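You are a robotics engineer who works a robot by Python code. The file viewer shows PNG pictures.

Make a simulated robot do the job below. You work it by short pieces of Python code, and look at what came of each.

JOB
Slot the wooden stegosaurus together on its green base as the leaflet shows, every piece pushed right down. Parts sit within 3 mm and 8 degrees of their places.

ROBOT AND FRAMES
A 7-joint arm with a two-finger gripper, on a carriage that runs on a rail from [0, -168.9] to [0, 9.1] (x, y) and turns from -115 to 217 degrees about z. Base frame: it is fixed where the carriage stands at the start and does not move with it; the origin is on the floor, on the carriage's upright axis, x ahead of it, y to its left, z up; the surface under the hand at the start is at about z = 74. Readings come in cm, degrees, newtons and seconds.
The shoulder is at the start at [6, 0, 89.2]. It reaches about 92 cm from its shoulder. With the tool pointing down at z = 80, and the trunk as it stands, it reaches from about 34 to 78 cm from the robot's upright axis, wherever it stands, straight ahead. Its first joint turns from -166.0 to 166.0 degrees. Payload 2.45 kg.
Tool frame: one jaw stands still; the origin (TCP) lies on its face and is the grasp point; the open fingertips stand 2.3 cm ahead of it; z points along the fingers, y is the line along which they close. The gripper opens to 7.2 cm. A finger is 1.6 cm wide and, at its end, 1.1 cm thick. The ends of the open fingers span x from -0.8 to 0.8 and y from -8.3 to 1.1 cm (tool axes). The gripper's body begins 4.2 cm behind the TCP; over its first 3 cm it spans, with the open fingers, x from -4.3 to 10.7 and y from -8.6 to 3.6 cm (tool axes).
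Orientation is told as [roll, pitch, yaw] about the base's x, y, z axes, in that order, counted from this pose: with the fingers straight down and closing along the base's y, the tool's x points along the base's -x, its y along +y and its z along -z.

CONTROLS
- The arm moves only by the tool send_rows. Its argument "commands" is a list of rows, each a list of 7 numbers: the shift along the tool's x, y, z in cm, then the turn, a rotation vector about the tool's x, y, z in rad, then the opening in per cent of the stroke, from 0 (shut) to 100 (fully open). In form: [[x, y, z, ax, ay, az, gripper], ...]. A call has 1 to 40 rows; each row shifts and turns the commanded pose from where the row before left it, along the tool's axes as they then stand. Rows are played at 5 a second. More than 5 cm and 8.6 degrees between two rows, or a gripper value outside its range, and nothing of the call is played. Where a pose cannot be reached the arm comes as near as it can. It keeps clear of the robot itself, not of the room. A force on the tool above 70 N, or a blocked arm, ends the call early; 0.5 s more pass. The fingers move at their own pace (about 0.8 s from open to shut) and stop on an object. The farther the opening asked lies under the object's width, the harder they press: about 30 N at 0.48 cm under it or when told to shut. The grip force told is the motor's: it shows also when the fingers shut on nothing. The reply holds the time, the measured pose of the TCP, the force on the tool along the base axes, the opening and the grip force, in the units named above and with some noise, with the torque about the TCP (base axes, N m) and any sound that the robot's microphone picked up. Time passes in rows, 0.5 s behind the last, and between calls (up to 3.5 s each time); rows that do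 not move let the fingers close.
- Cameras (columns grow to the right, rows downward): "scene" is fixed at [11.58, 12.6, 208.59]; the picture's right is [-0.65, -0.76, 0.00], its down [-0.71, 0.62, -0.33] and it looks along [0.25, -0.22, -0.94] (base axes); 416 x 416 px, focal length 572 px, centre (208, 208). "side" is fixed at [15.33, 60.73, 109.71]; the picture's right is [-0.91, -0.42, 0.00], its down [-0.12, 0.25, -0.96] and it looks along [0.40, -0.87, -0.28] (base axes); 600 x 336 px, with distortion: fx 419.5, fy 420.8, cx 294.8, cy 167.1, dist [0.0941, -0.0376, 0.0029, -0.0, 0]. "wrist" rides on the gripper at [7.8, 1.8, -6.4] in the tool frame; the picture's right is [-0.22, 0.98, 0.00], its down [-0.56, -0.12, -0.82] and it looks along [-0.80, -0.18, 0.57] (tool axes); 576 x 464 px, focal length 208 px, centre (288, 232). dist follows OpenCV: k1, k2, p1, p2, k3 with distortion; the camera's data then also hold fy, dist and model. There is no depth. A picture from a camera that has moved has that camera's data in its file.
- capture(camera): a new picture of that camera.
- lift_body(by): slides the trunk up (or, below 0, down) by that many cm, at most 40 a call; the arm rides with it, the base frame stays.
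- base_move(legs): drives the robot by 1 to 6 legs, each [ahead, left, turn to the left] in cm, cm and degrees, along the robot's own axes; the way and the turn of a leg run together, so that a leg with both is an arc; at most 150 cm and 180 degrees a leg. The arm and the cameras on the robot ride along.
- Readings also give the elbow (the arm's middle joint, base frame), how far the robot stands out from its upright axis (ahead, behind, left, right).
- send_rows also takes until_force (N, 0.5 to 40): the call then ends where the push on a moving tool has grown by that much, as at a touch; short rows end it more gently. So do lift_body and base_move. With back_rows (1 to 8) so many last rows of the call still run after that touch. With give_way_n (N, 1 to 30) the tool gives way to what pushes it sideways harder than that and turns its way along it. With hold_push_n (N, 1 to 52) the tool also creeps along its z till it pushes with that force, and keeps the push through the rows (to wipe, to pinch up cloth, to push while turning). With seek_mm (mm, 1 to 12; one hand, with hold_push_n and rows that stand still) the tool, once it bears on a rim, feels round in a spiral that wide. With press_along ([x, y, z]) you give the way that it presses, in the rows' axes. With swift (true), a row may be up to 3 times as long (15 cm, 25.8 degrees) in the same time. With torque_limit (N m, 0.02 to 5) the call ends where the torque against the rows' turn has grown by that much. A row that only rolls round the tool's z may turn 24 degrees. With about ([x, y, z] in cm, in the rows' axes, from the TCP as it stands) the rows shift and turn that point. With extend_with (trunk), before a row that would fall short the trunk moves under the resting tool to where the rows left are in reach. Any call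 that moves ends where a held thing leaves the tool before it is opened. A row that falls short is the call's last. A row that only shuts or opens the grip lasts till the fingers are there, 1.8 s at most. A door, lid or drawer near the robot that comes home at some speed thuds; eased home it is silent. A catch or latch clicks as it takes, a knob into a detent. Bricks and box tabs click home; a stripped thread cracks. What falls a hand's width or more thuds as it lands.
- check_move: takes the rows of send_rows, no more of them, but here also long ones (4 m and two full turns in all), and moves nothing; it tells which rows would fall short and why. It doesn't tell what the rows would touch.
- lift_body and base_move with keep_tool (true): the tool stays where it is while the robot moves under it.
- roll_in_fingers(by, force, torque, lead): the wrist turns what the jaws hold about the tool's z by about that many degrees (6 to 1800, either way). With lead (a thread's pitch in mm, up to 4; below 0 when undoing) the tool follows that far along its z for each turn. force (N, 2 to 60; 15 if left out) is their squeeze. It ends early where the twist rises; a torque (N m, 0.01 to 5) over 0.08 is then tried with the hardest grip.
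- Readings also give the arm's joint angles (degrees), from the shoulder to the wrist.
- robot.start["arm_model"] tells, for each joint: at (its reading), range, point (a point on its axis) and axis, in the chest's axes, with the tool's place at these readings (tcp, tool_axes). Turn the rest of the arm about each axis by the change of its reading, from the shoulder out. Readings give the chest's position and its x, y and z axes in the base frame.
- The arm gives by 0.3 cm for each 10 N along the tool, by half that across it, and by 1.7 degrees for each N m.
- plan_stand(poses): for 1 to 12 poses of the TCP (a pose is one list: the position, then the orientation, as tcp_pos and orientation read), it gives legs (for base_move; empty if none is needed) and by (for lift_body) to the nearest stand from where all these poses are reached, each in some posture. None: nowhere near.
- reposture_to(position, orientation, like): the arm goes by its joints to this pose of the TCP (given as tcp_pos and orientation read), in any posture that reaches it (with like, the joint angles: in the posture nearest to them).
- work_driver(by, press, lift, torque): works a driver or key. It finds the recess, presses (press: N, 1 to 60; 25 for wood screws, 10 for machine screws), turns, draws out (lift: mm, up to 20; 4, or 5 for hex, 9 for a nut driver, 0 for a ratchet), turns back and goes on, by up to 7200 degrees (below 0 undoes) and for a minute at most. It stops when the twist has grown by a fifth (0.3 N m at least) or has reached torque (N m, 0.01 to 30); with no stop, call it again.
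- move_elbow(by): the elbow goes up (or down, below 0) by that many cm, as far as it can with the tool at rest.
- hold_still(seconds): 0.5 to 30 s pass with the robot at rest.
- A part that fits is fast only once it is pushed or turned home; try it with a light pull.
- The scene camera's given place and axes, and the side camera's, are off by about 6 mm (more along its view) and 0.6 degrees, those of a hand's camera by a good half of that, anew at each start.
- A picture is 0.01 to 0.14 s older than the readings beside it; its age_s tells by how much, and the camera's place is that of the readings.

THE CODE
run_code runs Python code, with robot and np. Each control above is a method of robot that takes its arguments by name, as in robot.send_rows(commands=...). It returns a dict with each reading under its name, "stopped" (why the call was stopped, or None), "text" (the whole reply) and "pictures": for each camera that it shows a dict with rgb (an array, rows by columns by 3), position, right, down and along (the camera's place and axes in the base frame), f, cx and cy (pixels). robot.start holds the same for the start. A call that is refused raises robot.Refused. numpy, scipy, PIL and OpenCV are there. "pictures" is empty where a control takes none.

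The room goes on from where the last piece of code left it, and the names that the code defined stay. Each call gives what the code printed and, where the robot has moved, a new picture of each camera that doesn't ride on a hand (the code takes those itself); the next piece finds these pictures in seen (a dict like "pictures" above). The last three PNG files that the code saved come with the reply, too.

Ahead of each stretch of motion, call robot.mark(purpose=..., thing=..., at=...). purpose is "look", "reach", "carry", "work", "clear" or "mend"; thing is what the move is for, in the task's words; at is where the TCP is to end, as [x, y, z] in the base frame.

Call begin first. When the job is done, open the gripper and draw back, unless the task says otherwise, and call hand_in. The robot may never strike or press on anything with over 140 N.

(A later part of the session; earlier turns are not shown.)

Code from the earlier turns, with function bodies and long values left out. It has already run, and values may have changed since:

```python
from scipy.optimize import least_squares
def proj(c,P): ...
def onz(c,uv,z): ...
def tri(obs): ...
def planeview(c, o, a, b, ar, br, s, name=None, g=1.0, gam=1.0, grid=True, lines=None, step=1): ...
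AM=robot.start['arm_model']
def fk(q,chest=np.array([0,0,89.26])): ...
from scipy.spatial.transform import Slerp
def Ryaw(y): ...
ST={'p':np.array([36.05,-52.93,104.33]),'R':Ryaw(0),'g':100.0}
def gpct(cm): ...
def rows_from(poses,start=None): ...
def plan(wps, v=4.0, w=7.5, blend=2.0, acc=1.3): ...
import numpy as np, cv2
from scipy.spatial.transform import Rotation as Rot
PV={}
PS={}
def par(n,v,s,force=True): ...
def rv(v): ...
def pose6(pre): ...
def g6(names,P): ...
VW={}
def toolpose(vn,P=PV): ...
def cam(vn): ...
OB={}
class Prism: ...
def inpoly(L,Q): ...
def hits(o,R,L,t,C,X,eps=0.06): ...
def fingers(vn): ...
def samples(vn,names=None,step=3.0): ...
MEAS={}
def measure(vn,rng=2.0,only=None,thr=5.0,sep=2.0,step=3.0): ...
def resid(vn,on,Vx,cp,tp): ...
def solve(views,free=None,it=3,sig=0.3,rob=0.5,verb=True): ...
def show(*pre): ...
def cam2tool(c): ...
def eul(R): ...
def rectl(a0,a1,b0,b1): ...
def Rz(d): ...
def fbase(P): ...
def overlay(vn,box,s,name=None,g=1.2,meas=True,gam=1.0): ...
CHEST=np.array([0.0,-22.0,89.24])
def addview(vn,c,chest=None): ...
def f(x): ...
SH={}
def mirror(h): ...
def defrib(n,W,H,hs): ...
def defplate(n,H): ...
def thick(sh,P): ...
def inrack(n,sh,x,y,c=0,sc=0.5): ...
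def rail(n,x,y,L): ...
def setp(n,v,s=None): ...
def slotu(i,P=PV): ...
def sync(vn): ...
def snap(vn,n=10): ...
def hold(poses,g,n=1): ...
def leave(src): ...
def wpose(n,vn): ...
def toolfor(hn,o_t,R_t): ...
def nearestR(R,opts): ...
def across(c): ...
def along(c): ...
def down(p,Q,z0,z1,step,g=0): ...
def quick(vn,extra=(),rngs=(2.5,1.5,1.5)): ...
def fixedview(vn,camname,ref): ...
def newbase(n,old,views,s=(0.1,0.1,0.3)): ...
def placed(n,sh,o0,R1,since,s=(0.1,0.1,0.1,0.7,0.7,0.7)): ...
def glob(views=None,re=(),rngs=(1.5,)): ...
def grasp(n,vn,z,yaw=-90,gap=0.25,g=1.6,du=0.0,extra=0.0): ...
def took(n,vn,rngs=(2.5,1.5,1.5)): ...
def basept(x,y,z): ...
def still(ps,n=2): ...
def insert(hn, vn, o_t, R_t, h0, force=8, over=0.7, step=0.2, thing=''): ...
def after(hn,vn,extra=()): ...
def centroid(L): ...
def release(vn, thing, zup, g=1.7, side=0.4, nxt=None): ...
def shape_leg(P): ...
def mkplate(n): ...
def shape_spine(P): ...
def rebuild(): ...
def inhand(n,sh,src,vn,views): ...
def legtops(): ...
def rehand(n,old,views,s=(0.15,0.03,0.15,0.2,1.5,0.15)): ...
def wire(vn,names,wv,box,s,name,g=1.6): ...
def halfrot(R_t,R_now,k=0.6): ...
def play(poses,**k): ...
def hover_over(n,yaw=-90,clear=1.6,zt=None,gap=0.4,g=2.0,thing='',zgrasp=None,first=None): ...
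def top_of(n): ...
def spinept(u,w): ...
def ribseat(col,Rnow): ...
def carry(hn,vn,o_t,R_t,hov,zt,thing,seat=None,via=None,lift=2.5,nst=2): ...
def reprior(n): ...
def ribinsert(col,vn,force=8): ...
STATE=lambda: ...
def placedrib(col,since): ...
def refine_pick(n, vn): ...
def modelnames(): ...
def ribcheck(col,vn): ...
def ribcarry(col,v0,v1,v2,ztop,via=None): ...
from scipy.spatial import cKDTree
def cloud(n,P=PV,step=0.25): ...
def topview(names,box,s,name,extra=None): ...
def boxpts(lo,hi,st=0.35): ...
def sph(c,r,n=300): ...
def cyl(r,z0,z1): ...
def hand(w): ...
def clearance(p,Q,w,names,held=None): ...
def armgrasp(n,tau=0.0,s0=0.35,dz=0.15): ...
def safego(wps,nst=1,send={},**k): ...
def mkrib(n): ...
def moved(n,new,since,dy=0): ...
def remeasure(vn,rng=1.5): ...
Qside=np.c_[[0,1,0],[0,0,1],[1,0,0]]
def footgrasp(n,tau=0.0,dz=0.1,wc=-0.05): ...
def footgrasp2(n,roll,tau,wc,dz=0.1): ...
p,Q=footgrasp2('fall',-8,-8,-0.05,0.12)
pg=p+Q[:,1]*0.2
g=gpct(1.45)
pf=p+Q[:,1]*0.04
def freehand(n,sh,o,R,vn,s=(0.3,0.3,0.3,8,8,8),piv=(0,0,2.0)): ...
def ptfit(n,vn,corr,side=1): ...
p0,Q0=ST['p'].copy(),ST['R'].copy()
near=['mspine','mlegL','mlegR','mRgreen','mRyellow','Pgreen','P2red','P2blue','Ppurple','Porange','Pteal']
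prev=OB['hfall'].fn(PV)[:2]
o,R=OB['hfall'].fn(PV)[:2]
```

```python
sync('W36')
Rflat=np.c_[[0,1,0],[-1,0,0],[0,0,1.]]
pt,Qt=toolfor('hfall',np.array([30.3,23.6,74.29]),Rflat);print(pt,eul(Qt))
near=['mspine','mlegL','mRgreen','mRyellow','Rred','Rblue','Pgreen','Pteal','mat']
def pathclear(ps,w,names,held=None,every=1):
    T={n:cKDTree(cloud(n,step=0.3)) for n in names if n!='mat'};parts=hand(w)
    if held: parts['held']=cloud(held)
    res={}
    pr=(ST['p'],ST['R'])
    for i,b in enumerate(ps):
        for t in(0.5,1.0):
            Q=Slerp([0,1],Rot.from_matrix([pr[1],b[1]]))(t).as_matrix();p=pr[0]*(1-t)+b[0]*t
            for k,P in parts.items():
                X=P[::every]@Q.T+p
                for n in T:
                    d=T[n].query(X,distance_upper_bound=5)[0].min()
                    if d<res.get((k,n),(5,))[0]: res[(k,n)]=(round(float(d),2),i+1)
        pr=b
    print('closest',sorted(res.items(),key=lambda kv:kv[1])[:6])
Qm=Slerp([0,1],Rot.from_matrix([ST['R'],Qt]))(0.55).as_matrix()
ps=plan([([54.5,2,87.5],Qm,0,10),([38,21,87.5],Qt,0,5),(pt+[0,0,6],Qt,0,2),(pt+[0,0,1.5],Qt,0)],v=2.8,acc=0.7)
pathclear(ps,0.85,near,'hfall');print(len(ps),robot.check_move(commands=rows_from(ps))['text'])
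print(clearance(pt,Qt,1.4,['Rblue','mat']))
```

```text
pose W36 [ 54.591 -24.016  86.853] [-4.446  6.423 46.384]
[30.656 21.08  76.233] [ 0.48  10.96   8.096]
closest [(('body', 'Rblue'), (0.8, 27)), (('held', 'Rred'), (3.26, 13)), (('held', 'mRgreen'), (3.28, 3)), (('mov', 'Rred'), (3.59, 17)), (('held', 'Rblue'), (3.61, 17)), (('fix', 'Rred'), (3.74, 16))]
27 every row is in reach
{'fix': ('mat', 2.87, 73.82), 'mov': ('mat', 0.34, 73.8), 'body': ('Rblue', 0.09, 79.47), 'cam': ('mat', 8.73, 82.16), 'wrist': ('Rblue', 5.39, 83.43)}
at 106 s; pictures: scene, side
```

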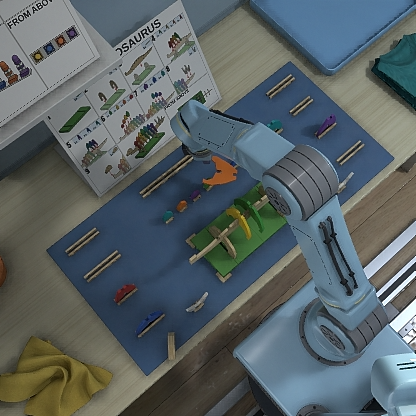

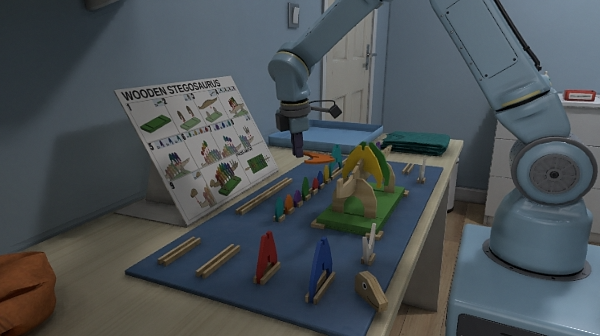

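```python
pt,Qt=toolfor('hfall',np.array([30.3,24.7,74.29]),Rflat)
print(clearance(pt,Qt,1.4,['Rblue']))
ps=still(plan([([54.5,2,87.5],Qm,0,10),([38,22,87.5],Qt,0,5),(pt+[0,0,6],Qt,0,2),(pt+[0,0,1.5],Qt,0)],v=2.8,acc=0.7),1)
pathclear(ps,0.85,near,'hfall')
robot.mark(purpose='mend',thing='orange rib, laid at the table edge for a new grip',at=list(map(float,pt)))
r=play(ps)
snap('W37');prev=OB['hfall'].fn(PV)[:2];OB['hfall'].views.add('W37');reprior('hfall');quick('W37',('hfall',),(3,2,1.5))
o,R=OB['hfall'].fn(PV)[:2];print('creep',o-prev[0],np.degrees(Rot.from_matrix(R@prev[1].T).as_rotvec()),wpose('hfall','W37'))
overlay('W37',(0,0,576,280),2.7,'a.png',g=1.3)
planeview(cam('W37'),[0,0,74.0],[0,-1,0],[1,0,0],(-36,-10),(21,38),55,'b.png',1.2);
```

```text
{'fix': ('Rblue', 8.91, 73.82), 'mov': ('Rblue', 6.06, 73.8), 'body': ('Rblue', 1.07, 79.47), 'cam': ('Rblue', 12.98, 82.16), 'wrist': ('Rblue', 6.29, 83.43)}
closest [(('body', 'Rblue'), (1.71, 28)), (('held', 'Rred'), (3.25, 13)), (('held', 'mRgreen'), (3.28, 3)), (('mov', 'Rred'), (3.67, 17)), (('held', 'Rblue'), (3.8, 16)), (('fix', 'Rred'), (3.82, 16))]
t 111.9 tcp [30.72, 22.39, 77.66] [0.5, 11.0, 8.3] F [0.9, -0.1, -0.6] M [0.02, 0.0, 0.02] w 0.85 28.3 q [-57.0, 39.8, 1.0, 100.0, -3.8, 55.5, 27.0] stop None
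    ["joints allow a turn about the tool's z of: [250.0, -240.0]"]
   cmd [30.656 22.18  77.733] rows 28 chest [0.07, -21.99, 89.06]
   chain [30.78  22.404 77.876] [ 0.601 11.277  7.924] err [-0.06  -0.014 -0.216]
read W37 [30.75  22.29  77.762] [ 0.505 10.987  8.236] err vs cmd [0.094 0.11  0.029] [0.02  0.031 0.135]
{'W37': (473, 0.3)}
creep [-0.012 -0.     0.013] [-0.007 -0.049  0.182] (array([30.424, 24.863, 75.803]), array([[ 0.001, -1.   , -0.001],
       [ 1.   ,  0.001,  0.   ],
       [-0.   , -0.001,  1.   ]]))
at 112 s; pictures: scene, side, a.png, b.png
```

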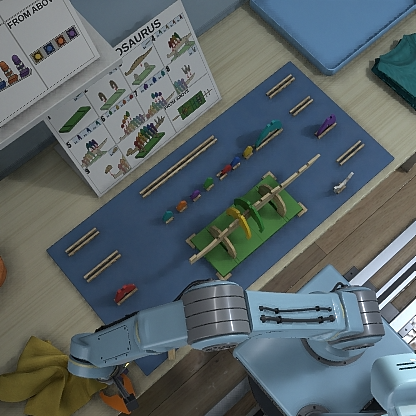

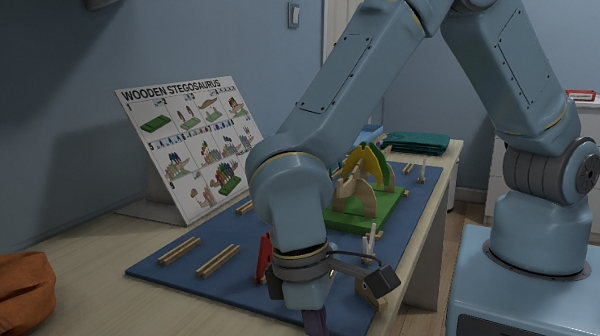

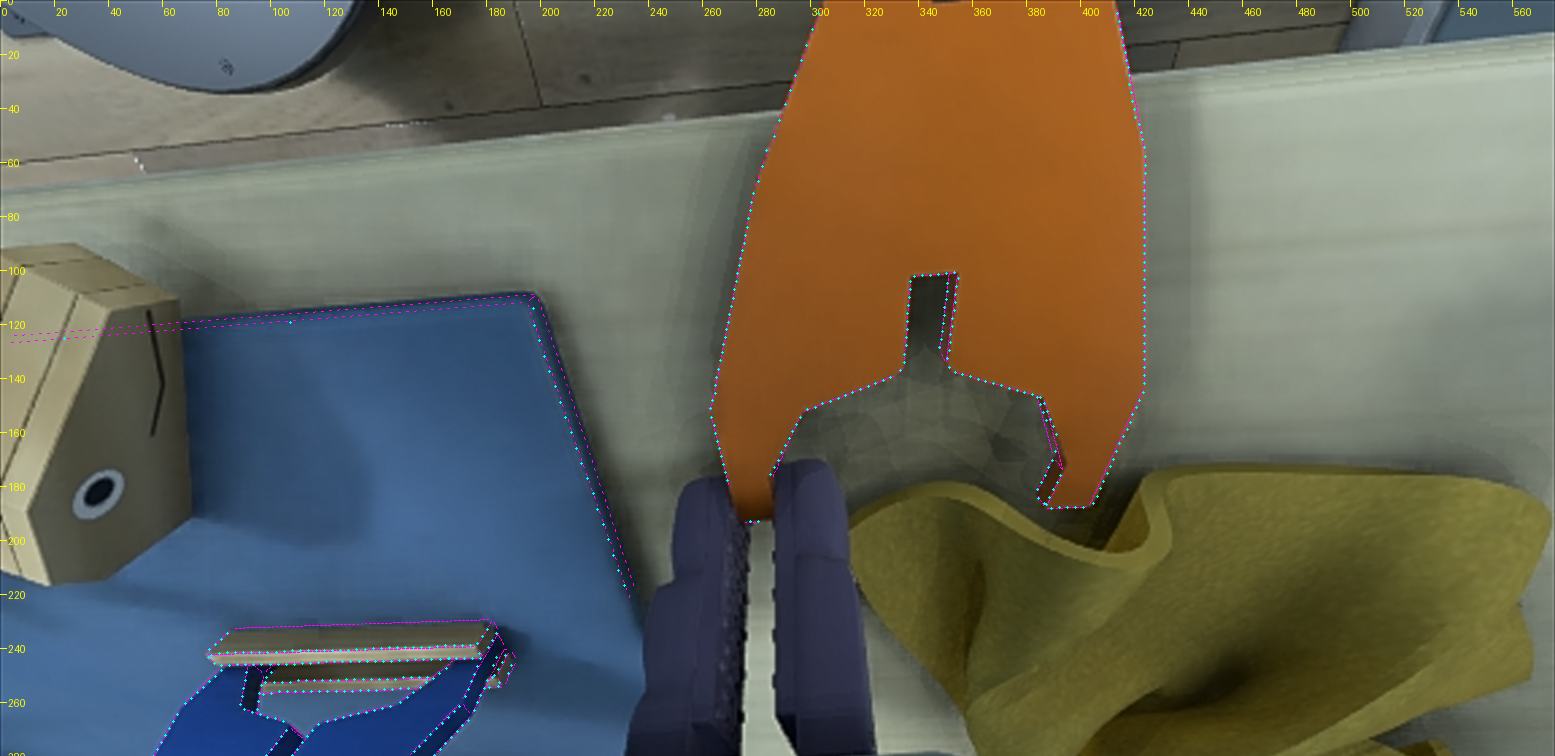

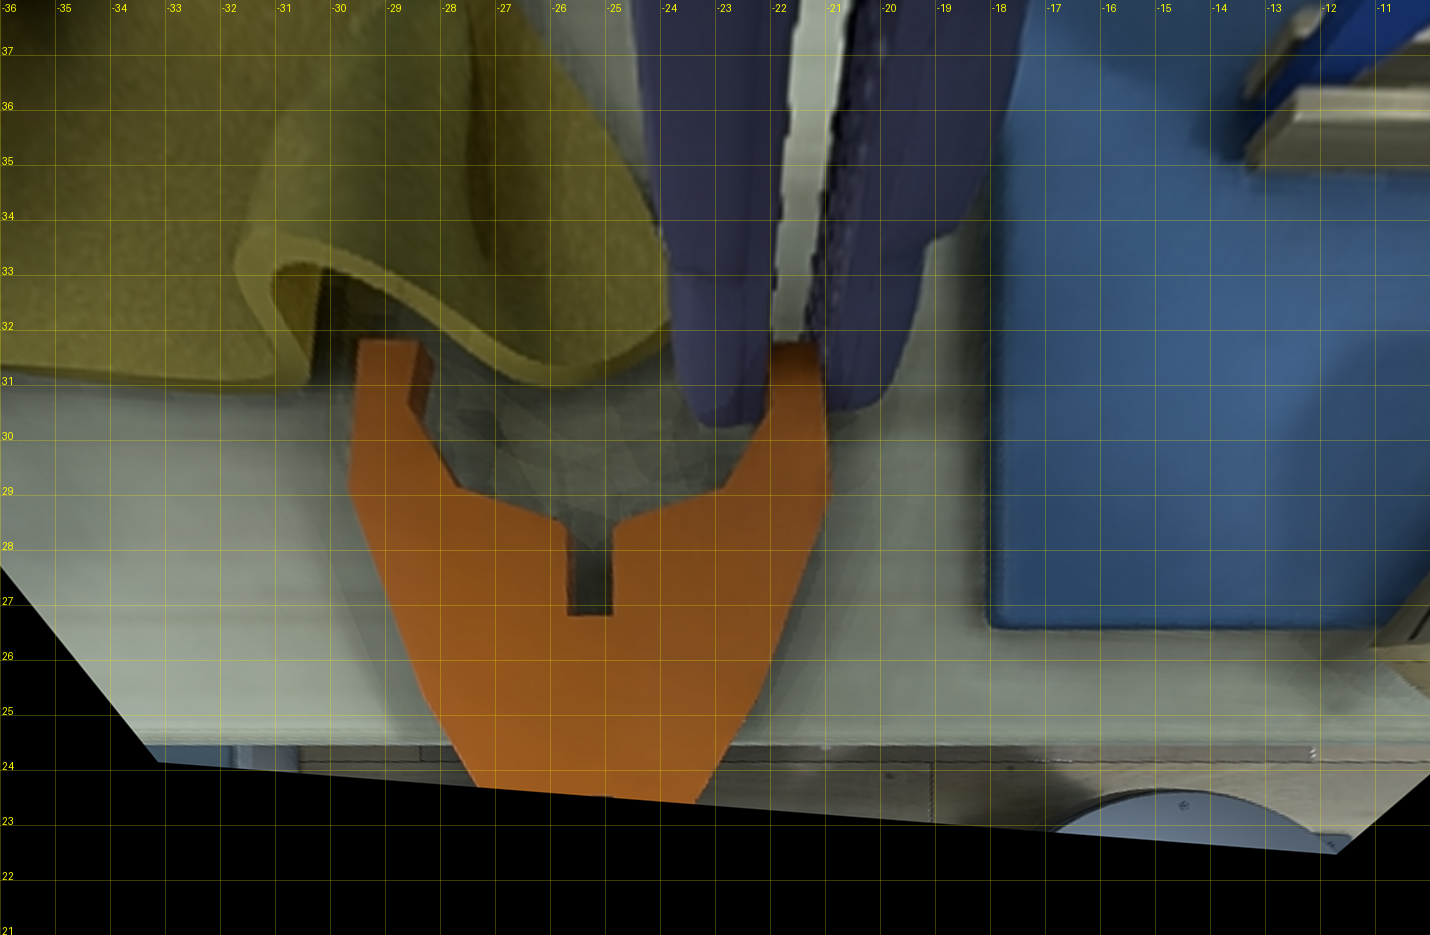

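```python
sync('W37')
pt,Qt=toolfor('hfall',np.array([29.98,24.8,74.29]),Rflat)
ps=[(np.array([pt[0],pt[1],ST['p'][2]-0.3]),Qt,0)]+down(pt,Qt,ST['p'][2]-0.3,pt[2]-0.3,0.2)
r=play(ps,until_force=3);print(r['tcp_pos'][2]-pt[2])
snap('W38');OB['hfall'].views.add('W38');quick('W38',('hfall',));print(wpose('hfall','W38'))
```

```text
pose W37 [30.777 22.343 77.76 ] [ 0.493 10.961  8.247]
t 114.1 tcp [30.38, 22.21, 76.34] [0.5, 11.0, 8.3] F [0.6, 0.1, -1.2] M [0.02, -0.01, 0.02] w 0.8 29.2 q [-57.3, 40.8, 1.2, 100.9, -2.9, 53.2, 27.6] stop stopped in row 8: the force on the tool changed by as much as was asked; the commanded pose now lies on the row's line, as far along as the tool got
    ["joints allow a turn about the tool's z of: [250.0, -240.0]", "stopped in row 8: the force on the tool changed by as much as was asked; the commanded pose now lies on the row's line, as far along as the tool got"]
   cmd [30.38 22.21 76.34] rows 9 chest [0.07, -22.0, 89.05]
   chain [30.329 22.345 76.34 ] [ 0.616 11.324  7.959] err [ 0.051 -0.135  0.   ]
0.09353331121994302
read W38 [30.308 22.228 76.463] [ 0.495 11.001  8.267] err vs cmd [-0.072  0.018  0.123] [-0.005  0.001 -0.032]
{'W38': (438, 0.34)}
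{'W38': (439, 0.34)}
(array([29.978, 24.821, 74.517]), array([[ 0.004, -1.   , -0.002],
       [ 1.   ,  0.004,  0.002],
       [-0.002, -0.002,  1.   ]]))
at 114 s; pictures: scene, side
```

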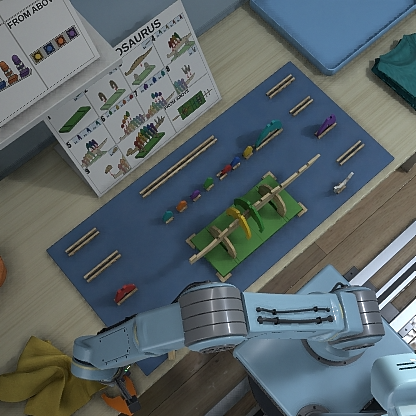

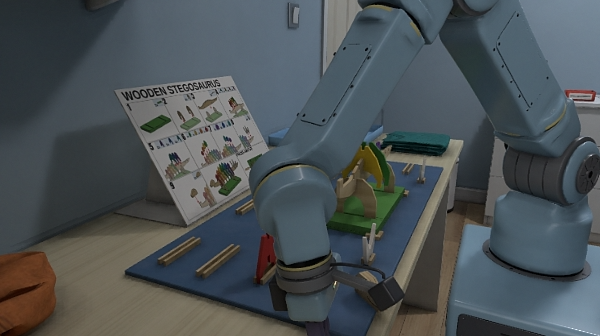

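```python
sync('W38');p=ST['p'].copy();Q=ST['R'];g=gpct(1.5)
robot.mark(purpose='mend',thing='let go of the orange rib at the table edge',at=list(map(float,p+[-0.5,0.3,6])))
ST0=dict(ST);ST['g']=g
ps=[(p,Q,g)]+plan([(p+Q[:,1]*0.22+[0,0,0.1],Q,g,0.15),(p+Q[:,1]*0.25+[0.1,0,1.5],Q,g,0.7),(p+[-1.2,0.6,6],Q,g)],v=1.8,acc=0.5);ST.update(ST0)
r=play(still(ps,1))
o,R=wpose('hfall','W38')
snap('W39');placed('edge','sRorange',[o[0],o[1],74.29],Rflat,{'W39'},s=(0.3,0.3,0.15,1,1,4))
quick('W39',('edge',),(4,3,2,1.5));show('edge','W39');print(OB['edge'].fn(PV)[:2])
overlay('W39',(0,0,576,280),2.7,'a.png',g=1.3);
```

```text
pose W38 [30.326 22.312 76.466] [ 0.491 10.972  8.247]
t 116.5 tcp [29.27, 22.74, 82.3] [0.3, 11.3, 7.9] F [-0.1, -1.4, 0.1] M [-0.03, 0.0, 0.0] w 1.45 0.0 q [-58.8, 35.4, 0.9, 98.7, -6.2, 62.3, 28.0] stop None
    ["joints allow a turn about the tool's z of: [250.0, -240.0]"]
   cmd [29.126 22.912 82.466] rows 9 chest [0.07, -22.0, 89.06]
   chain [29.171 22.943 82.348] [ 0.616 11.324  7.959] err [ 0.099 -0.203 -0.048]
read W39 [29.242 22.815 82.389] [ 0.291 11.265  7.893] err vs cmd [ 0.116 -0.097 -0.077] [-0.236  0.262 -0.315]
{'W39': (502, 0.26)}
edge.x=0.062(0.018)  y=-0.109(0.016)  z=-0.249(0.032)  a=0.447(0.436)  b=1.127(0.447)  c=-0.975(0.089)
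W39.x=0.029(0.017)  y=0.101(0.014)  z=0.008(0.015)  a=0.006(0.033)  b=0.051(0.046)  c=0.037(0.038)
(array([30.039, 24.712, 74.041]), array([[ 0.017, -1.   ,  0.02 ],
       [ 1.   ,  0.017, -0.008],
       [ 0.008,  0.02 ,  1.   ]]))
at 117 s; pictures: scene, side, a.png
```

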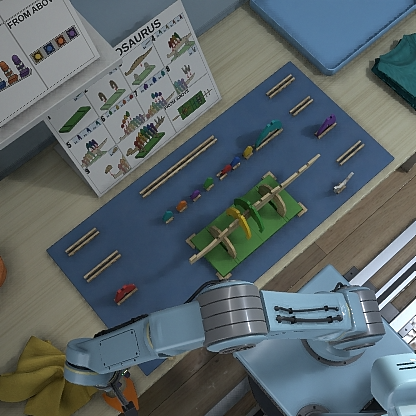

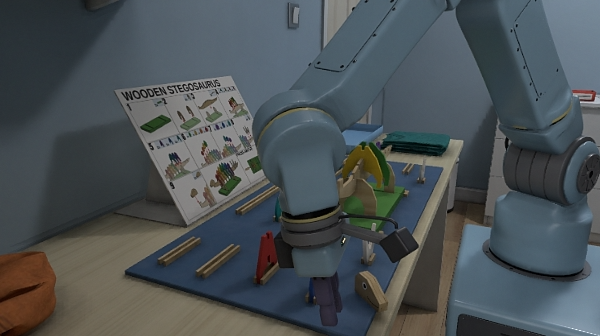

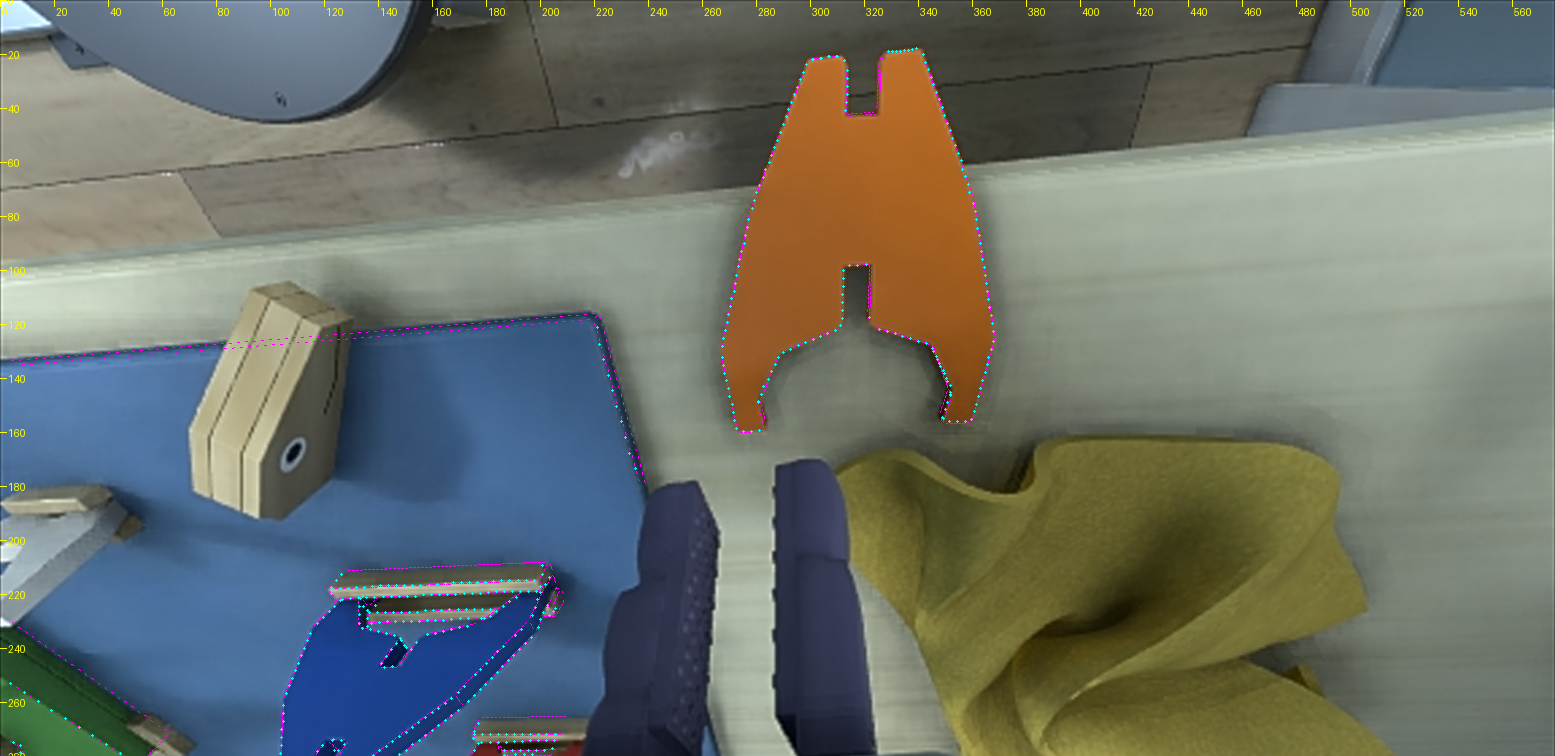

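```python
print(tri([(cam('W37'),(84,25)),(cam('W39'),(103.5,36.5))]),tri([(cam('W37'),(495,17)),(cam('W39'),(470,32))]))
for z in(0,30,60): print(z,onz(cam('W39'),(103.5,36.5),z),onz(cam('W39'),(470,32),z))
sync('W39')
ph=np.array([18.6,24.84,75.3])
Qm=Slerp([0,1],Rot.from_matrix([ST['R'],Qside]))
ps=plan([([26.5,23.5,85],Qm(0.15).as_matrix(),None,2),([18.5,24.8,82],Qm(0.85).as_matrix(),gpct(2.2),3),(ph,Qside,None)],v=3,w=6.5,acc=0.8)
print(len(ps),robot.check_move(commands=rows_from(ps))['text'])
q=np.array(ST['r']['joint angles'])
def ikR(p,Rt,q0):
    rg=np.array(AM['range'])
    def f(q):
        pp,R,_=fk(q,CHEST);return np.r_[pp-p,30*Rot.from_matrix(R@Rt.T).as_rotvec(),0.002*(q-q0)]
    return least_squares(f,q0,bounds=(rg[:,0],rg[:,1])).x
for a in ps[::2]+[ps[-1]]:
    q=ikR(a[0],a[1],q);P=hand(2.2);X=np.concatenate(list(P.values()))@a[1].T+a[0];over=X[X[:,0]>22]
    print(a[0],np.round(q),np.round(fk(q,CHEST)[2][[3,5]]).tolist(),'low over table',over[:,2].min() if len(over) else None)
```

```text
(array([ 20.098, -24.26 ,  21.687]), [array([ 0. , -0.4]), array([-0. ,  0.3])]) (array([25.403, 54.231, 37.267]), [array([0. , 0.6]), array([-0. , -0.5])])
0 [ 19.234 -39.368  -0.   ] [27.487 75.771  0.   ]
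30 [ 20.355 -18.408  30.   ] [25.866 58.464 30.   ]
60 [21.477  2.552 60.   ] [24.244 41.156 60.   ]
pose W39 [29.271 22.916 82.397] [ 0.304 11.315  7.933]
24 would fall short: row 11, 12, 13, 14, 15, 16, 17, 18, 19, 20, 21, 22, 23, 24 (row 11: the arm would meet the robot's body; short by 0.6 cm and 6.0 degrees; another posture of the arm reaches the last pose; with extend_with the robot looks for a place from which the rows are in reach)
[29.127 22.946 82.533] [-59.  35.   1.  99.  -6.  61.  29.] [[20.0, 1.0, 120.0], [32.0, 23.0, 100.0]] low over table 80.08019475415696
[28.117 23.159 83.482] [-62.  32.  -1. 103.  -3.  53.  36.] [[18.0, -0.0, 122.0], [30.0, 22.0, 101.0]] low over table 80.86861512699721
[26.439 23.506 84.864] [-69.  27.  -5. 110.   1.  38.  50.] [[14.0, -2.0, 124.0], [26.0, 20.0, 103.0]] low over table 81.9581514499818
[25.29  23.697 84.546] [-80.  25. -15. 117.   3.  22.  66.] [[10.0, -2.0, 124.0], [22.0, 18.0, 102.0]] low over table 81.21721927636152
[24.174 23.878 84.128] [-99.  27. -32. 122.   9.   8.  80.] [[5.0, -0.0, 124.0], [18.0, 17.0, 100.0]] low over table 80.44990144145314
[23.058 24.059 83.709] [-116.   34.  -48.  126.   20.   -2.   89.] [[-2.0, 1.0, 122.0], [14.0, 17.0, 98.0]] low over table 79.77487010352932
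[21.942 24.241 83.291] [-128.   44.  -59.  128.   31.   -8.   97.] [[-9.0, 3.0, 117.0], [10.0, 17.0, 95.0]] low over table 79.31746447380566
[20.826 24.422 82.872] [-137.   57.  -68.  127.   41.   -7.  104.] [[-17.0, 4.0, 110.0], [7.0, 18.0, 92.0]] low over table 79.18519070155114
[19.71  24.603 82.454] [-144.   75.  -78.  125.   46.    5.  112.] [[-24.0, 4.0, 99.0], [4.0, 19.0, 89.0]] low over table 81.79379981544524
[18.699 24.771 81.684] [-147.   94.  -87.  121.   42.   22.  124.] [[-26.0, 3.0, 86.0], [1.0, 21.0, 86.0]] low over table None
[18.558 24.823 78.092] [-147.  111.  -92.  114.   34.   39.  138.] [[-24.0, 2.0, 75.0], [1.0, 23.0, 80.0]] low over table None
[18.595 24.838 75.649] [-146.  118.  -94.  110.   28.   48.  147.] [[-22.0, 1.0, 70.0], [0.0, 25.0, 76.0]] low over table None
[18.6  24.84 75.3 ] [-146.  118.  -93.  109.   26.   49.  150.] [[-22.0, 1.0, 70.0], [0.0, 25.0, 75.0]] low over table None
at 117 s; pictures: scene, side
```

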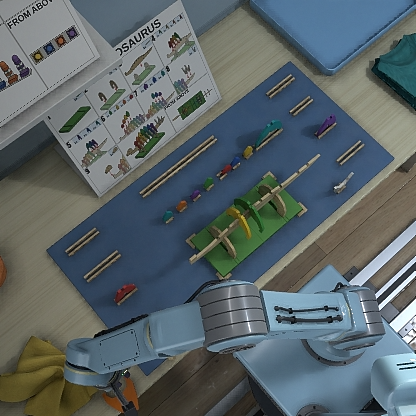

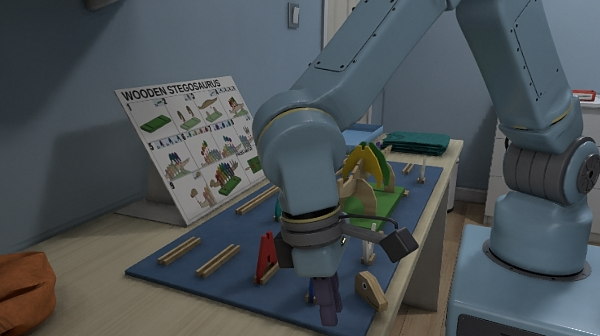

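```python
q0=np.array(ST['r']['joint angles'])
def ikq3(p,Rt,qi,q3):
    rg=np.array(AM['range'])
    def f(q):
        pp,R,_=fk(q,CHEST);return np.r_[pp-p,30*Rot.from_matrix(R@Rt.T).as_rotvec(),0.02*(q[2]-q3)]
    s=least_squares(f,np.clip(qi,rg[:,0]+1,rg[:,1]-1),bounds=(rg[:,0],rg[:,1]));return s.x,np.linalg.norm(s.fun[:6])
Qside2=np.c_[[0,-1,0],[0,0,-1],[1,0,0]]
for Qs in(Qside,Qside2):
  for qi in([-90,45,0,115,-90,90,0],[-90,45,0,115,90,90,0],[-90,45,0,115,90,90,150],[-90,45,0,115,90,90,-150],[-90,45,0,115,-90,-90,0],[-90,45,0,115,-90,-90,-150]):
    q,e=ikq3(ph,Qs,np.array(qi,float),0);print(np.round(q),round(e,2),np.round(fk(q,CHEST)[2][3]))
  print()
```

```text
[ -97.   60.   -0.  109. -120.  111. -138.] 0.0 [  2.  15. 106.]
[ -97.   60.   -0.  109.  133. -111.  115.] 0.0 [  2.  15. 106.]
[-60.  70.  41. 110. 164. 164. 172.] 8.61 [ 23.  13. 100.]
[ -62.   69.   35.  117.  164.  164. -172.] 10.21 [ 22.  14. 101.]
[-145.  102.  -79.  109. -164.  -40.   22.] 0.04 [-24.   4.  80.]
[ -87.   65.   27.  117. -164. -164. -172.] 19.43 [  6.  16. 103.]

[ -97.   60.   -0.  109. -120.  111.   42.] 0.0 [  2.  15. 106.]
[-60.  70.  41. 110. 164. 164.  -7.] 8.6 [ 23.  13. 100.]
[-141.   82.  -81.  132.  164.   10.  172.] 18.85 [-23.   6.  94.]
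[ -97.   60.   -0.  109.  133. -111.  -65.] 0.0 [  2.  15. 106.]
[ -94.   64.   15.   99. -164. -164.  -21.] 17.32 [  2.  16. 103.]
[-145.  102.  -79.  109. -164.  -40. -158.] 0.04 [-24.   4.  80.]
at 117 s; pictures: none, as the robot has not moved
```

```python
ph=np.array([18.6,24.84,73.5])
qT,_=ikq3(ph,Qside2,np.array([-97,60,0,109,-120,111,42.]),0);print(qT)
def jointpath(qa,qb,Ra,Rb,pos,n):
    # orientation from the joint line, place from pos(s); ease in and out
    ss=(1-np.cos(np.linspace(0,np.pi,n+1)))/2;ss=0.6*ss+0.4*np.linspace(0,1,n+1);out=[]
    Ea=Rot.from_matrix(Ra@fk(qa,CHEST)[1].T).as_rotvec();Eb=Rot.from_matrix(Rb@fk(qb,CHEST)[1].T).as_rotvec()
    for s in ss[1:]:
        p,R,_=fk(qa+(qb-qa)*s,CHEST);out.append((pos(s,p),rv(Ea*(1-s)+Eb*s)@R,s))
    return out
pa=ST['p'].copy()
def bez(P,s):
    P=[np.array(x,float) for x in P]
    while len(P)>1: P=[a*(1-s)+b*s for a,b in zip(P[:-1],P[1:])]
    return P[0]
jp=jointpath(q0,qT,ST['R'],Qside2,lambda s,p:bez([pa,[26,25,88],[15,26,84],ph],s),26)
ps=[(a,b,gpct(1.45+0.75*min(1,2*s))) for a,b,s in jp]
rows=np.array(rows_from(ps));print(np.linalg.norm(rows[:,:3],axis=1).max(),np.degrees(np.linalg.norm(rows[:,3:6],axis=1)).max())
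print(robot.check_move(commands=rows.tolist())['text'])
q=q0.copy()
for a in ps[::2]+[ps[-1]]:
    q,_=ikq3(a[0],a[1],q,0);P=hand(2.2);X=np.concatenate(list(P.values()))@a[1].T+a[0];over=X[X[:,0]>21.8]
    print(a[0],np.round(eul(a[1])),np.round(q),'low over table',np.round(over[over[:,2].argmin()],1) if len(over) else None)
```

```text
[ -96.77    62.264    0.     107.627 -119.466  111.185   43.819]
1.0058763317616655 6.7138850975609925
every row is in reach
[29.092 23.025 82.684] [-2. 11.  9.] [-60.  36.   0.  97.  -8.  65.  27.] low over table [29.2 24.1 80.2]
[28.533 23.312 83.377] [-7. 11. 12.] [-62.  37.  -0.  94. -15.  72.  27.] low over table [28.7 24.2 80.9]
[27.652 23.672 84.103] [-14.  11.  16.] [-65.  38.  -0.  90. -24.  81.  26.] low over table [27.8 24.3 81.5]
[26.415 24.07  84.679] [-22.  10.  20.] [-69.  40.  -0.  87. -35.  91.  23.] low over table [26.7 24.4 82. ]
[24.86  24.466 84.93 ] [-32.   9.  26.] [-73.  43.  -0.  84. -46. 100.  20.] low over table [25.3 24.4 82.3]
[23.11  24.82  84.722] [-42.   8.  33.] [-78.  45.  -0.  83. -57. 107.  17.] low over table [23.9 24.5 82.2]
[21.359 25.094 83.987] [-52.   6.  40.] [-83.  47.  -0.  85. -68. 111.  16.] low over table [22.5 24.6 81.6]
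[19.824 25.267 82.744] [-61.   5.  49.] [-88.  50.  -0.  87. -78. 113.  17.] low over table [21.8 24.5 81.6]
[18.69  25.33  81.093] [-69.   3.  58.] [-92.  52.  -0.  92. -87. 112.  21.] low over table [21.9 24.4 82.9]
[18.051 25.294 79.198] [-76.   2.  67.] [-94.  54.  -0.  96. -95. 111.  26.] low over table None
[17.887 25.185 77.259] [-82.   1.  75.] [ -96.   57.   -0.  100. -103.  110.   32.] low over table None
[18.073 25.041 75.483] [-86.   1.  82.] [ -97.   59.   -0.  104. -111.  110.   38.] low over table None
[18.424 24.899 74.047] [-89.   0.  88.] [ -97.   61.   -0.  107. -117.  111.   42.] low over table None
[18.6  24.84 73.5 ] [-90.  -0.  90.] [ -97.   62.   -0.  108. -119.  111.   44.] low over table None
at 117 s; pictures: scene, side
```

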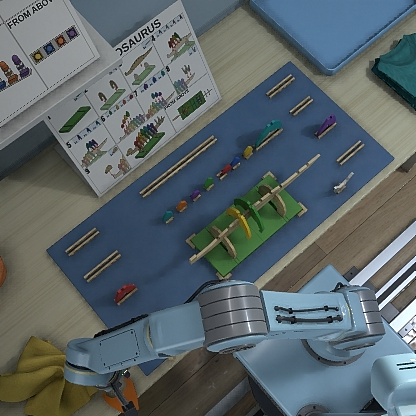

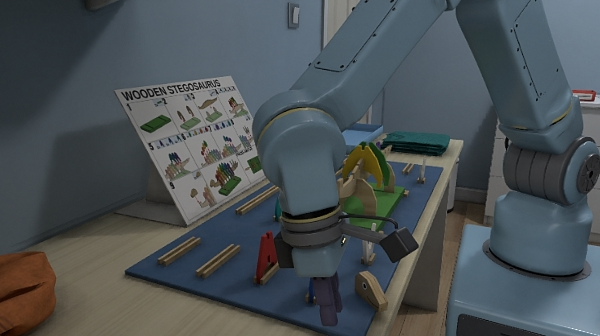

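```python
robot.mark(purpose='mend',thing='orange rib, new grip on its top',at=[21.8,24.84,74.0])
r=play(still(ps,2))
snap('W40');quick('W40',(),(3,2,1.5));show('W40')
overlay('W40',(0,0,576,300),2.7,'a.png',g=1.5,meas=False);
```

```text
t 122.4 tcp [18.45, 24.85, 73.58] [-90.0, -0.1, 90.0] F [1.0, -0.3, 0.0] M [-0.01, -0.02, -0.02] w 2.14 0.2 q [-102.9, 62.3, -7.8, 107.7, -111.5, 102.4, 46.9] stop None
    ['mean force: [0.04, -0.09, -0.1]', "joints allow a turn about the tool's z of: [160.0, 0.0]"]
   cmd [18.6  24.84 73.5 ] rows 28 chest [0.01, -21.95, 89.07]
   chain [18.493 24.921 73.471] [-89.948  -0.302  89.964] err [-0.043 -0.071  0.109]
read W40 [18.451 24.881 73.647] [-89.976  -0.086  90.029] err vs cmd [-0.149  0.041  0.147] [0.086 0.024 0.029]
{'W40': (91, 0.48)}
W40.x=-0.033(0.028)  y=0.095(0.021)  z=-0.175(0.010)  a=0.030(0.058)  b=0.043(0.057)  c=0.020(0.058)
at 122 s; pictures: scene, side, a.png
```

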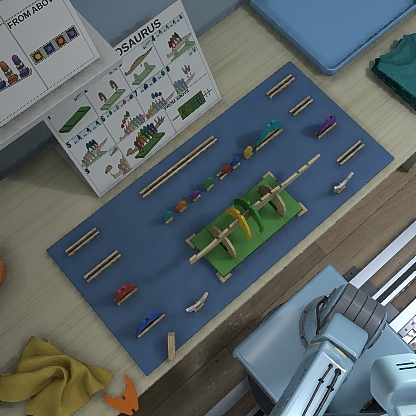

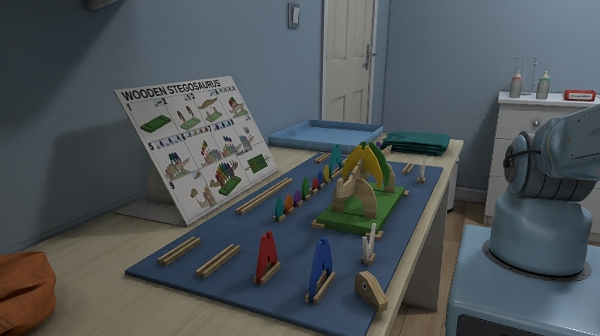

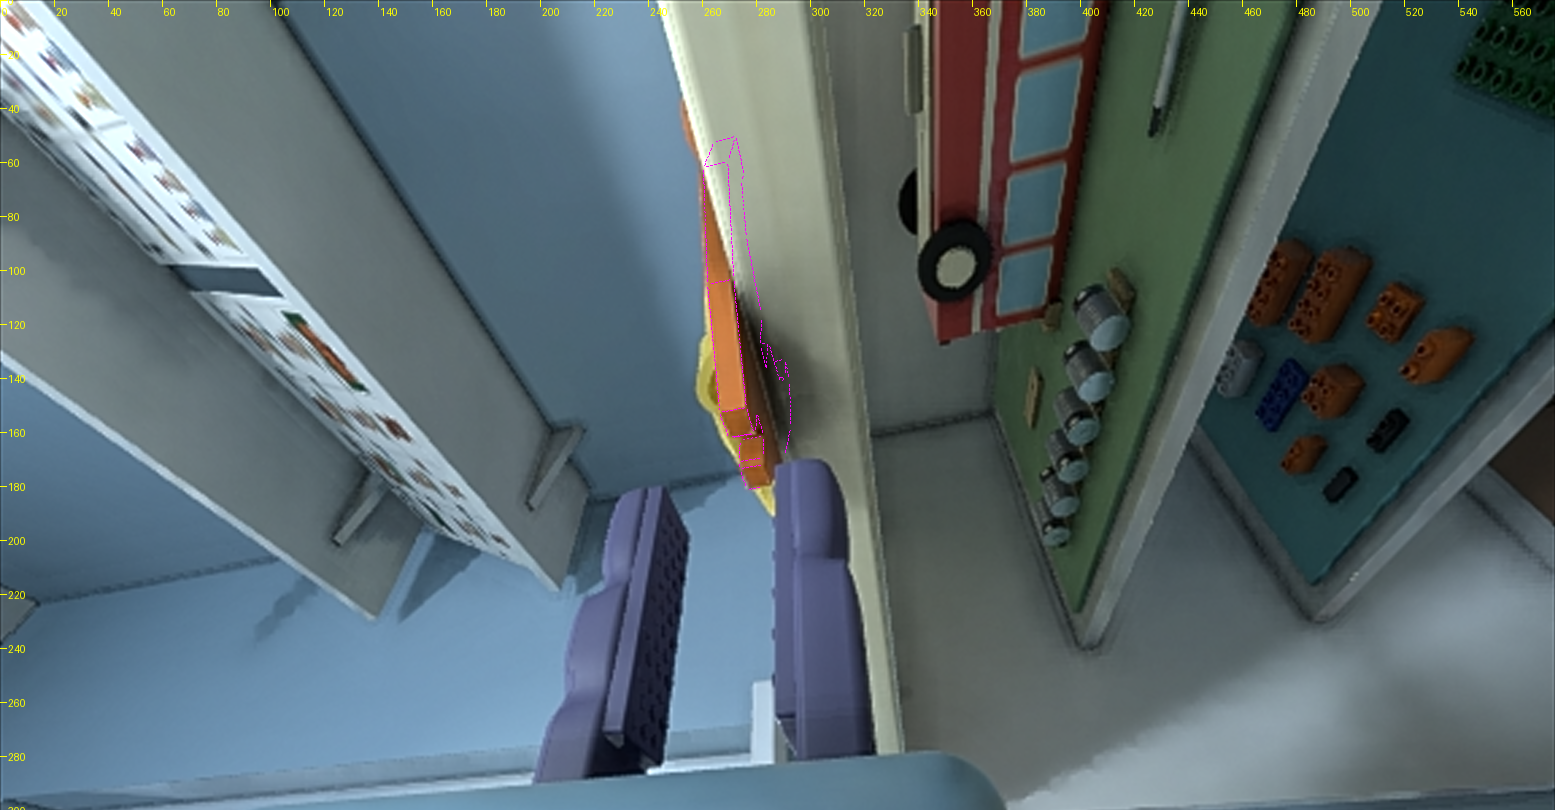

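```python
tb=Prism('table',lambda P:(np.array([0,0,72.4]),np.eye(3),[rectl(24.7,88,-95,55)],3.1),fit=False);tb.gone={v for v in VW if v!='W40'}
for k,v,s in zip('xyzabc',(0.06,-0.11,0,0,0,-1),(0.3,0.3,0.06,0.2,0.2,2)): par('edge.'+k,v,s)
for k in VW['W40']['pn']: PV[k]=0
fr=set(VW['W39']['pn']+VW['W40']['pn']+pose6('edge'))
for rng in(3,2,1.5):
    measure('W40',rng);measure('W39',rng);solve(['W39','W40'],free=lambda n:n in fr,rob=rng/3)
show('edge','W39','W40');o,R,_,t=OB['edge'].fn(PV);top=o+R[:,1]*PV['sRorange.H'];print(top,toolpose('W40')[0])
overlay('W40',(220,60,330,220),6,'a.png',g=1.5);
```

```text
{'W39': (476, 0.31), 'W40': (63, 0.3)}
{'W39': (491, 0.3), 'W40': (67, 0.25)}
{'W39': (495, 0.31), 'W40': (66, 0.22)}
edge.x=0.055(0.016)  y=-0.116(0.015)  z=-0.113(0.024)  a=-0.033(0.158)  b=0.364(0.147)  c=-0.967(0.087)
W39.x=0.028(0.016)  y=0.096(0.013)  z=0.022(0.014)  a=0.034(0.032)  b=0.079(0.045)  c=0.050(0.037)
W40.x=-0.044(0.032)  y=0.086(0.026)  z=-0.130(0.025)  a=0.003(0.059)  b=0.013(0.058)  c=0.015(0.060)
[22.346 24.835 74.225] [18.407 24.968 73.517]
at 122 s; pictures: a.png
```

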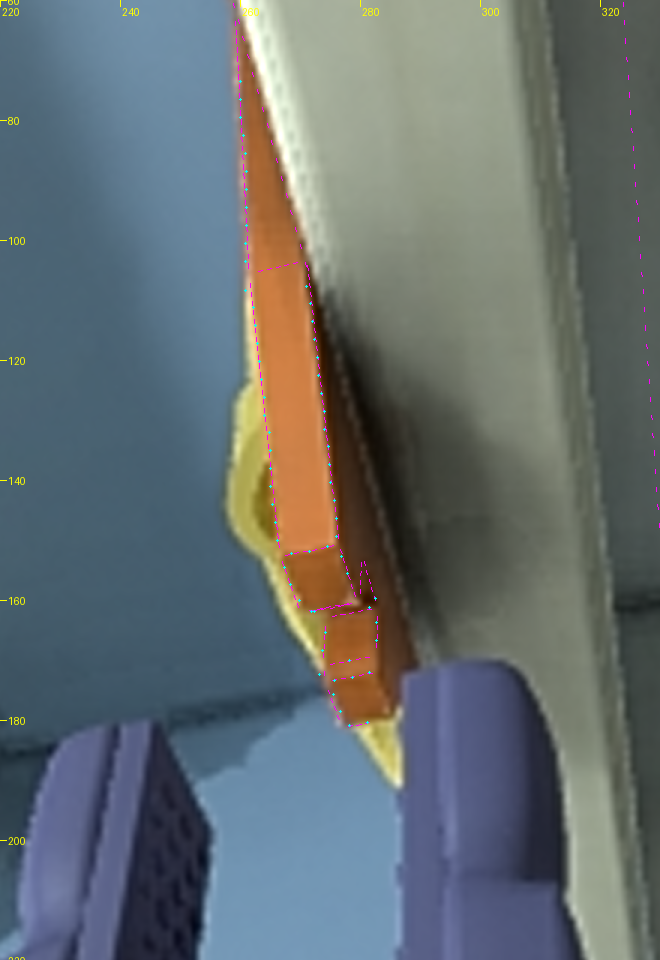

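```python
sync('W40');Q=Rz(-0.97)@Qside2
pe=np.array([top[0]+1.72-2.3,top[1]+0.01,top[2]-0.29+0.03])
ps=plan([(pe+[0,0,-0.4],Q,gpct(1.7),0.25),(pe,Q,None)],v=1.2,acc=0.45)
r=play(ps+[(pe,Q,gpct(1.0)),(pe,Q,0)])
snap('W41');OB['table'].gone.discard('W41');leave('edge');OB['edge'].views.discard('W41')
inhand('hRorange','sRorange','edge','W41',['W41'])
for vn in list(MEAS): MEAS[vn].pop('hRorange',None)
for k in 'xz': PS['hRorange.'+k]=0.2
PS['hRorange.b']=0.6
quick('W41',('hRorange',),(4,3,2,1.5));show('hRorange');print(OB['hRorange'].fn(PV)[:2])
overlay('W41',(220,40,330,260),4.5,'a.png',g=1.5);
```

```text
pose W40 [18.407 24.968 73.517] [-89.963  -0.09   90.044]
t 124.7 tcp [21.78, 24.68, 73.97] [-90.0, -0.1, 88.9] F [-0.3, 1.1, 2.2] M [-0.02, -0.04, 0.01] w 0.58 29.0 q [-99.8, 61.8, -9.2, 108.2, -112.9, 100.2, 47.9] stop None
    ['mean force: [0.0, -0.05, 1.32]', "joints allow a turn about the tool's z of: [150.0, -50.0]"]
   cmd [21.766 24.845 73.965] rows 8 chest [0.01, -21.95, 89.07]
   chain [21.852 24.792 73.918] [-89.982  -0.212  88.95 ] err [-0.072 -0.112  0.052]
read W41 [21.818 24.665 74.055] [-90.033  -0.07   88.925] err vs cmd [ 0.052 -0.18   0.089] [ 0.069 -0.035 -0.105]
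{'W41': (60, 0.26)}
hRorange.x=0.067(0.069)  y=0.017(0.020)  z=0.135(0.073)  a=-0.151(0.165)  b=0.047(0.502)  c=-0.296(0.146)
(array([-0.122, -0.249,  8.348]), array([[-1.   ,  0.001, -0.005],
       [ 0.005, -0.003, -1.   ],
       [-0.001, -1.   ,  0.003]]))
at 125 s; pictures: scene, side, a.png
```

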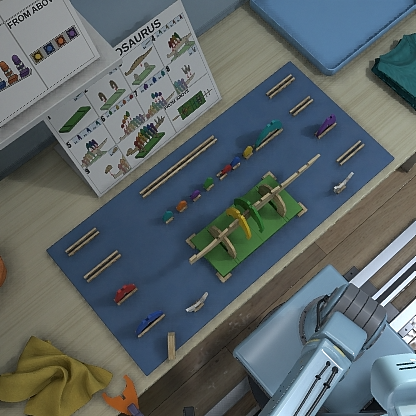

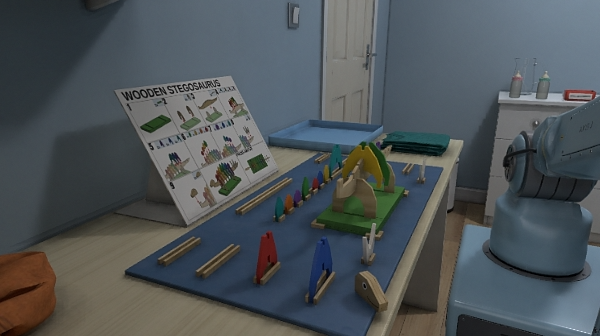

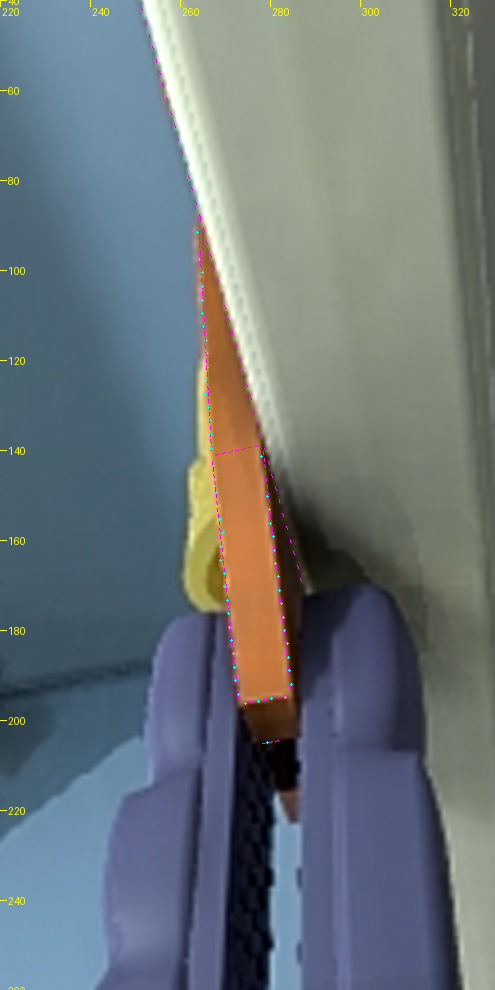

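```python
def timed(pts,Rs_,G,v=3.6,w=7.0,acc=0.9):
    # dense samples -> rows; speed bounded by turn rate, corners and acceleration
    pts=np.array(pts);n=len(pts);RR=Rot.from_matrix(np.array(Rs_))
    dl=np.linalg.norm(np.diff(pts,axis=0),axis=1);da=np.degrees((RR[1:]*RR[:-1].inv()).magnitude());ds=np.maximum(np.maximum(dl,da*v/w),1e-6);s=np.r_[0,np.cumsum(ds)]
    S=np.linspace(0,s[-1],max(20,int(s[-1]/0.1)));h=S[1];X=np.stack([np.interp(S,s,pts[:,j]) for j in range(3)],1)
    from scipy.ndimage import gaussian_filter1d
    T=np.gradient(X,h,axis=0);K=np.linalg.norm(gaussian_filter1d(np.gradient(T,h,axis=0),0.25/h,axis=0,mode='nearest'),axis=1)
    V=np.minimum(v,np.maximum(np.sqrt(acc/np.maximum(K,1e-6)),0.55));V[0]=V[-1]=acc*0.25
    for i in range(1,len(S)): V[i]=min(V[i],np.sqrt(V[i-1]**2+2*acc*1.3*h))
    for i in range(len(S)-2,-1,-1): V[i]=min(V[i],np.sqrt(V[i+1]**2+2*acc*h))
    t=np.r_[0,np.cumsum(h/((V[1:]+V[:-1])/2))];N=max(1,int(np.ceil(t[-1]-0.15)));ss=np.interp(np.linspace(0,t[-1],N+1)[1:],t,S);ss[-1]=s[-1]
    sl=Slerp(s,RR)
    return [(np.array([np.interp(x,s,pts[:,j]) for j in range(3)]),sl(min(x,s[-1])).as_matrix(),float(np.clip(np.interp(x,s,G),0,100))) for x in ss]
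def plan(wps,v=3.8,w=7.2,blend=2.0,acc=0.9):
    P=[ST['p'].copy()];Rs=[ST['R'].copy()];G=[ST['g']];B=[0]
    for wp in wps:
        p,R,g=wp[:3]
        P.append(np.array(p,float));Rs.append(Rs[-1] if R is None else (Ryaw(R) if np.isscalar(R) else R));G.append(G[-1] if g is None else g);B.append(wp[3] if len(wp)>3 else blend)
    X=np.array([np.r_[P[i],Rot.from_matrix(Rs[i]@Rs[0].T).as_rotvec(),G[i]] for i in range(len(P))])
    def dist(a,b): return max(np.linalg.norm(a[:3]-b[:3]),np.degrees(np.linalg.norm(a[3:6]-b[3:6]))*v/w,1e-6)
    pts=[X[0]]
    for i in range(1,len(X)-1):
        d0=dist(X[i-1],X[i]);d1=dist(X[i],X[i+1])
        a=X[i]+(X[i-1]-X[i])*min(B[i]/d0,0.5 if i>1 else 0.9);b=X[i]+(X[i+1]-X[i])*min(B[i]/d1,0.5 if i<len(X)-2 else 0.9)
        pts+=list(np.linspace(pts[-1],a,12)[1:-1])
        for t in np.linspace(0,1,30): pts.append((1-t)**2*a+2*t*(1-t)*X[i]+t*t*b)
    pts+=list(np.linspace(pts[-1],X[-1],12)[1:]);pts=np.array(pts)
    return timed(pts[:,:3],[rv(y[3:6])@Rs[0] for y in pts],pts[:,6],v,w,acc)
sync('W41');qa=np.array(ST['r']['joint angles'])
o_t,R_t=ribseat('orange',Ryaw(0)@OB['hRorange'].fn(PV)[1]);pt,Qt=toolfor('hRorange',o_t+[0,0,3.0],R_t);print(pt,eul(Qt))
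pm=np.array([pt[0]-1,pt[1]+5,99.5]);qb,_=ikq3(pm,Qt,np.array([-25,3,0,125,-15,60,0.]),0);print(qb)
p0=ST['p'].copy();p1=p0+[0,0,2.5]
jp=jointpath(qa,qb,ST['R'],Qt,lambda s,p:bez([p1,p1+[0,0,16],[29,14,101],pm],s),80)
dirn=jp[-1][0]-jp[-2][0];pc=np.array([pt[0],pt[1],99.3])
tail=[bez([pm,pc,pc-[0,0,3.5]],s) for s in np.linspace(0,1,30)[1:]]+list(np.linspace(pc-[0,0,3.5],pt,10)[1:])
pts=list(np.linspace(p0,p1,6))+[a[0] for a in jp]+tail;Rs_=[ST['R']]*6+[a[1] for a in jp]+[Qt]*len(tail)
ps=timed(pts,Rs_,np.zeros(len(pts)),v=3.4,w=6.5,acc=0.8);print(len(ps),robot.check_move(commands=rows_from(ps))['text'])
pathclear(ps,0.58,['mspine','mlegL','mRgreen','mRyellow','Rred','Rblue'],'hRorange')
print([round(float((cloud('hRorange')@a[1].T+a[0])[:,2].min()),1) for a in ps])
```

```text
pose W41 [21.83  24.665 73.999] [-90.022  -0.085  88.928]
[ 37.9   -16.168  92.531] [-0.152  0.061 -0.354]
[-19.382  -1.83   -0.    120.654 -20.141  72.116  -0.206]
31 every row is in reach
closest [(('held', 'mspine'), (0.39, 31)), (('held', 'mlegL'), (1.25, 31)), (('mov', 'mRyellow'), (1.57, 31)), (('held', 'mRyellow'), (2.43, 30)), (('fix', 'mRyellow'), (3.2, 31)), (('mov', 'mspine'), (3.39, 31))]
[74.7, 76.2, 77.0, 78.0, 79.4, 80.8, 82.1, 83.3, 84.4, 85.4, 86.3, 87.2, 87.9, 88.6, 89.1, 89.7, 90.1, 90.4, 90.7, 91.0, 91.1, 91.2, 91.2, 91.2, 91.1, 90.6, 89.6, 88.2, 86.2, 84.8, 84.2]
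at 125 s; pictures: scene, side
```

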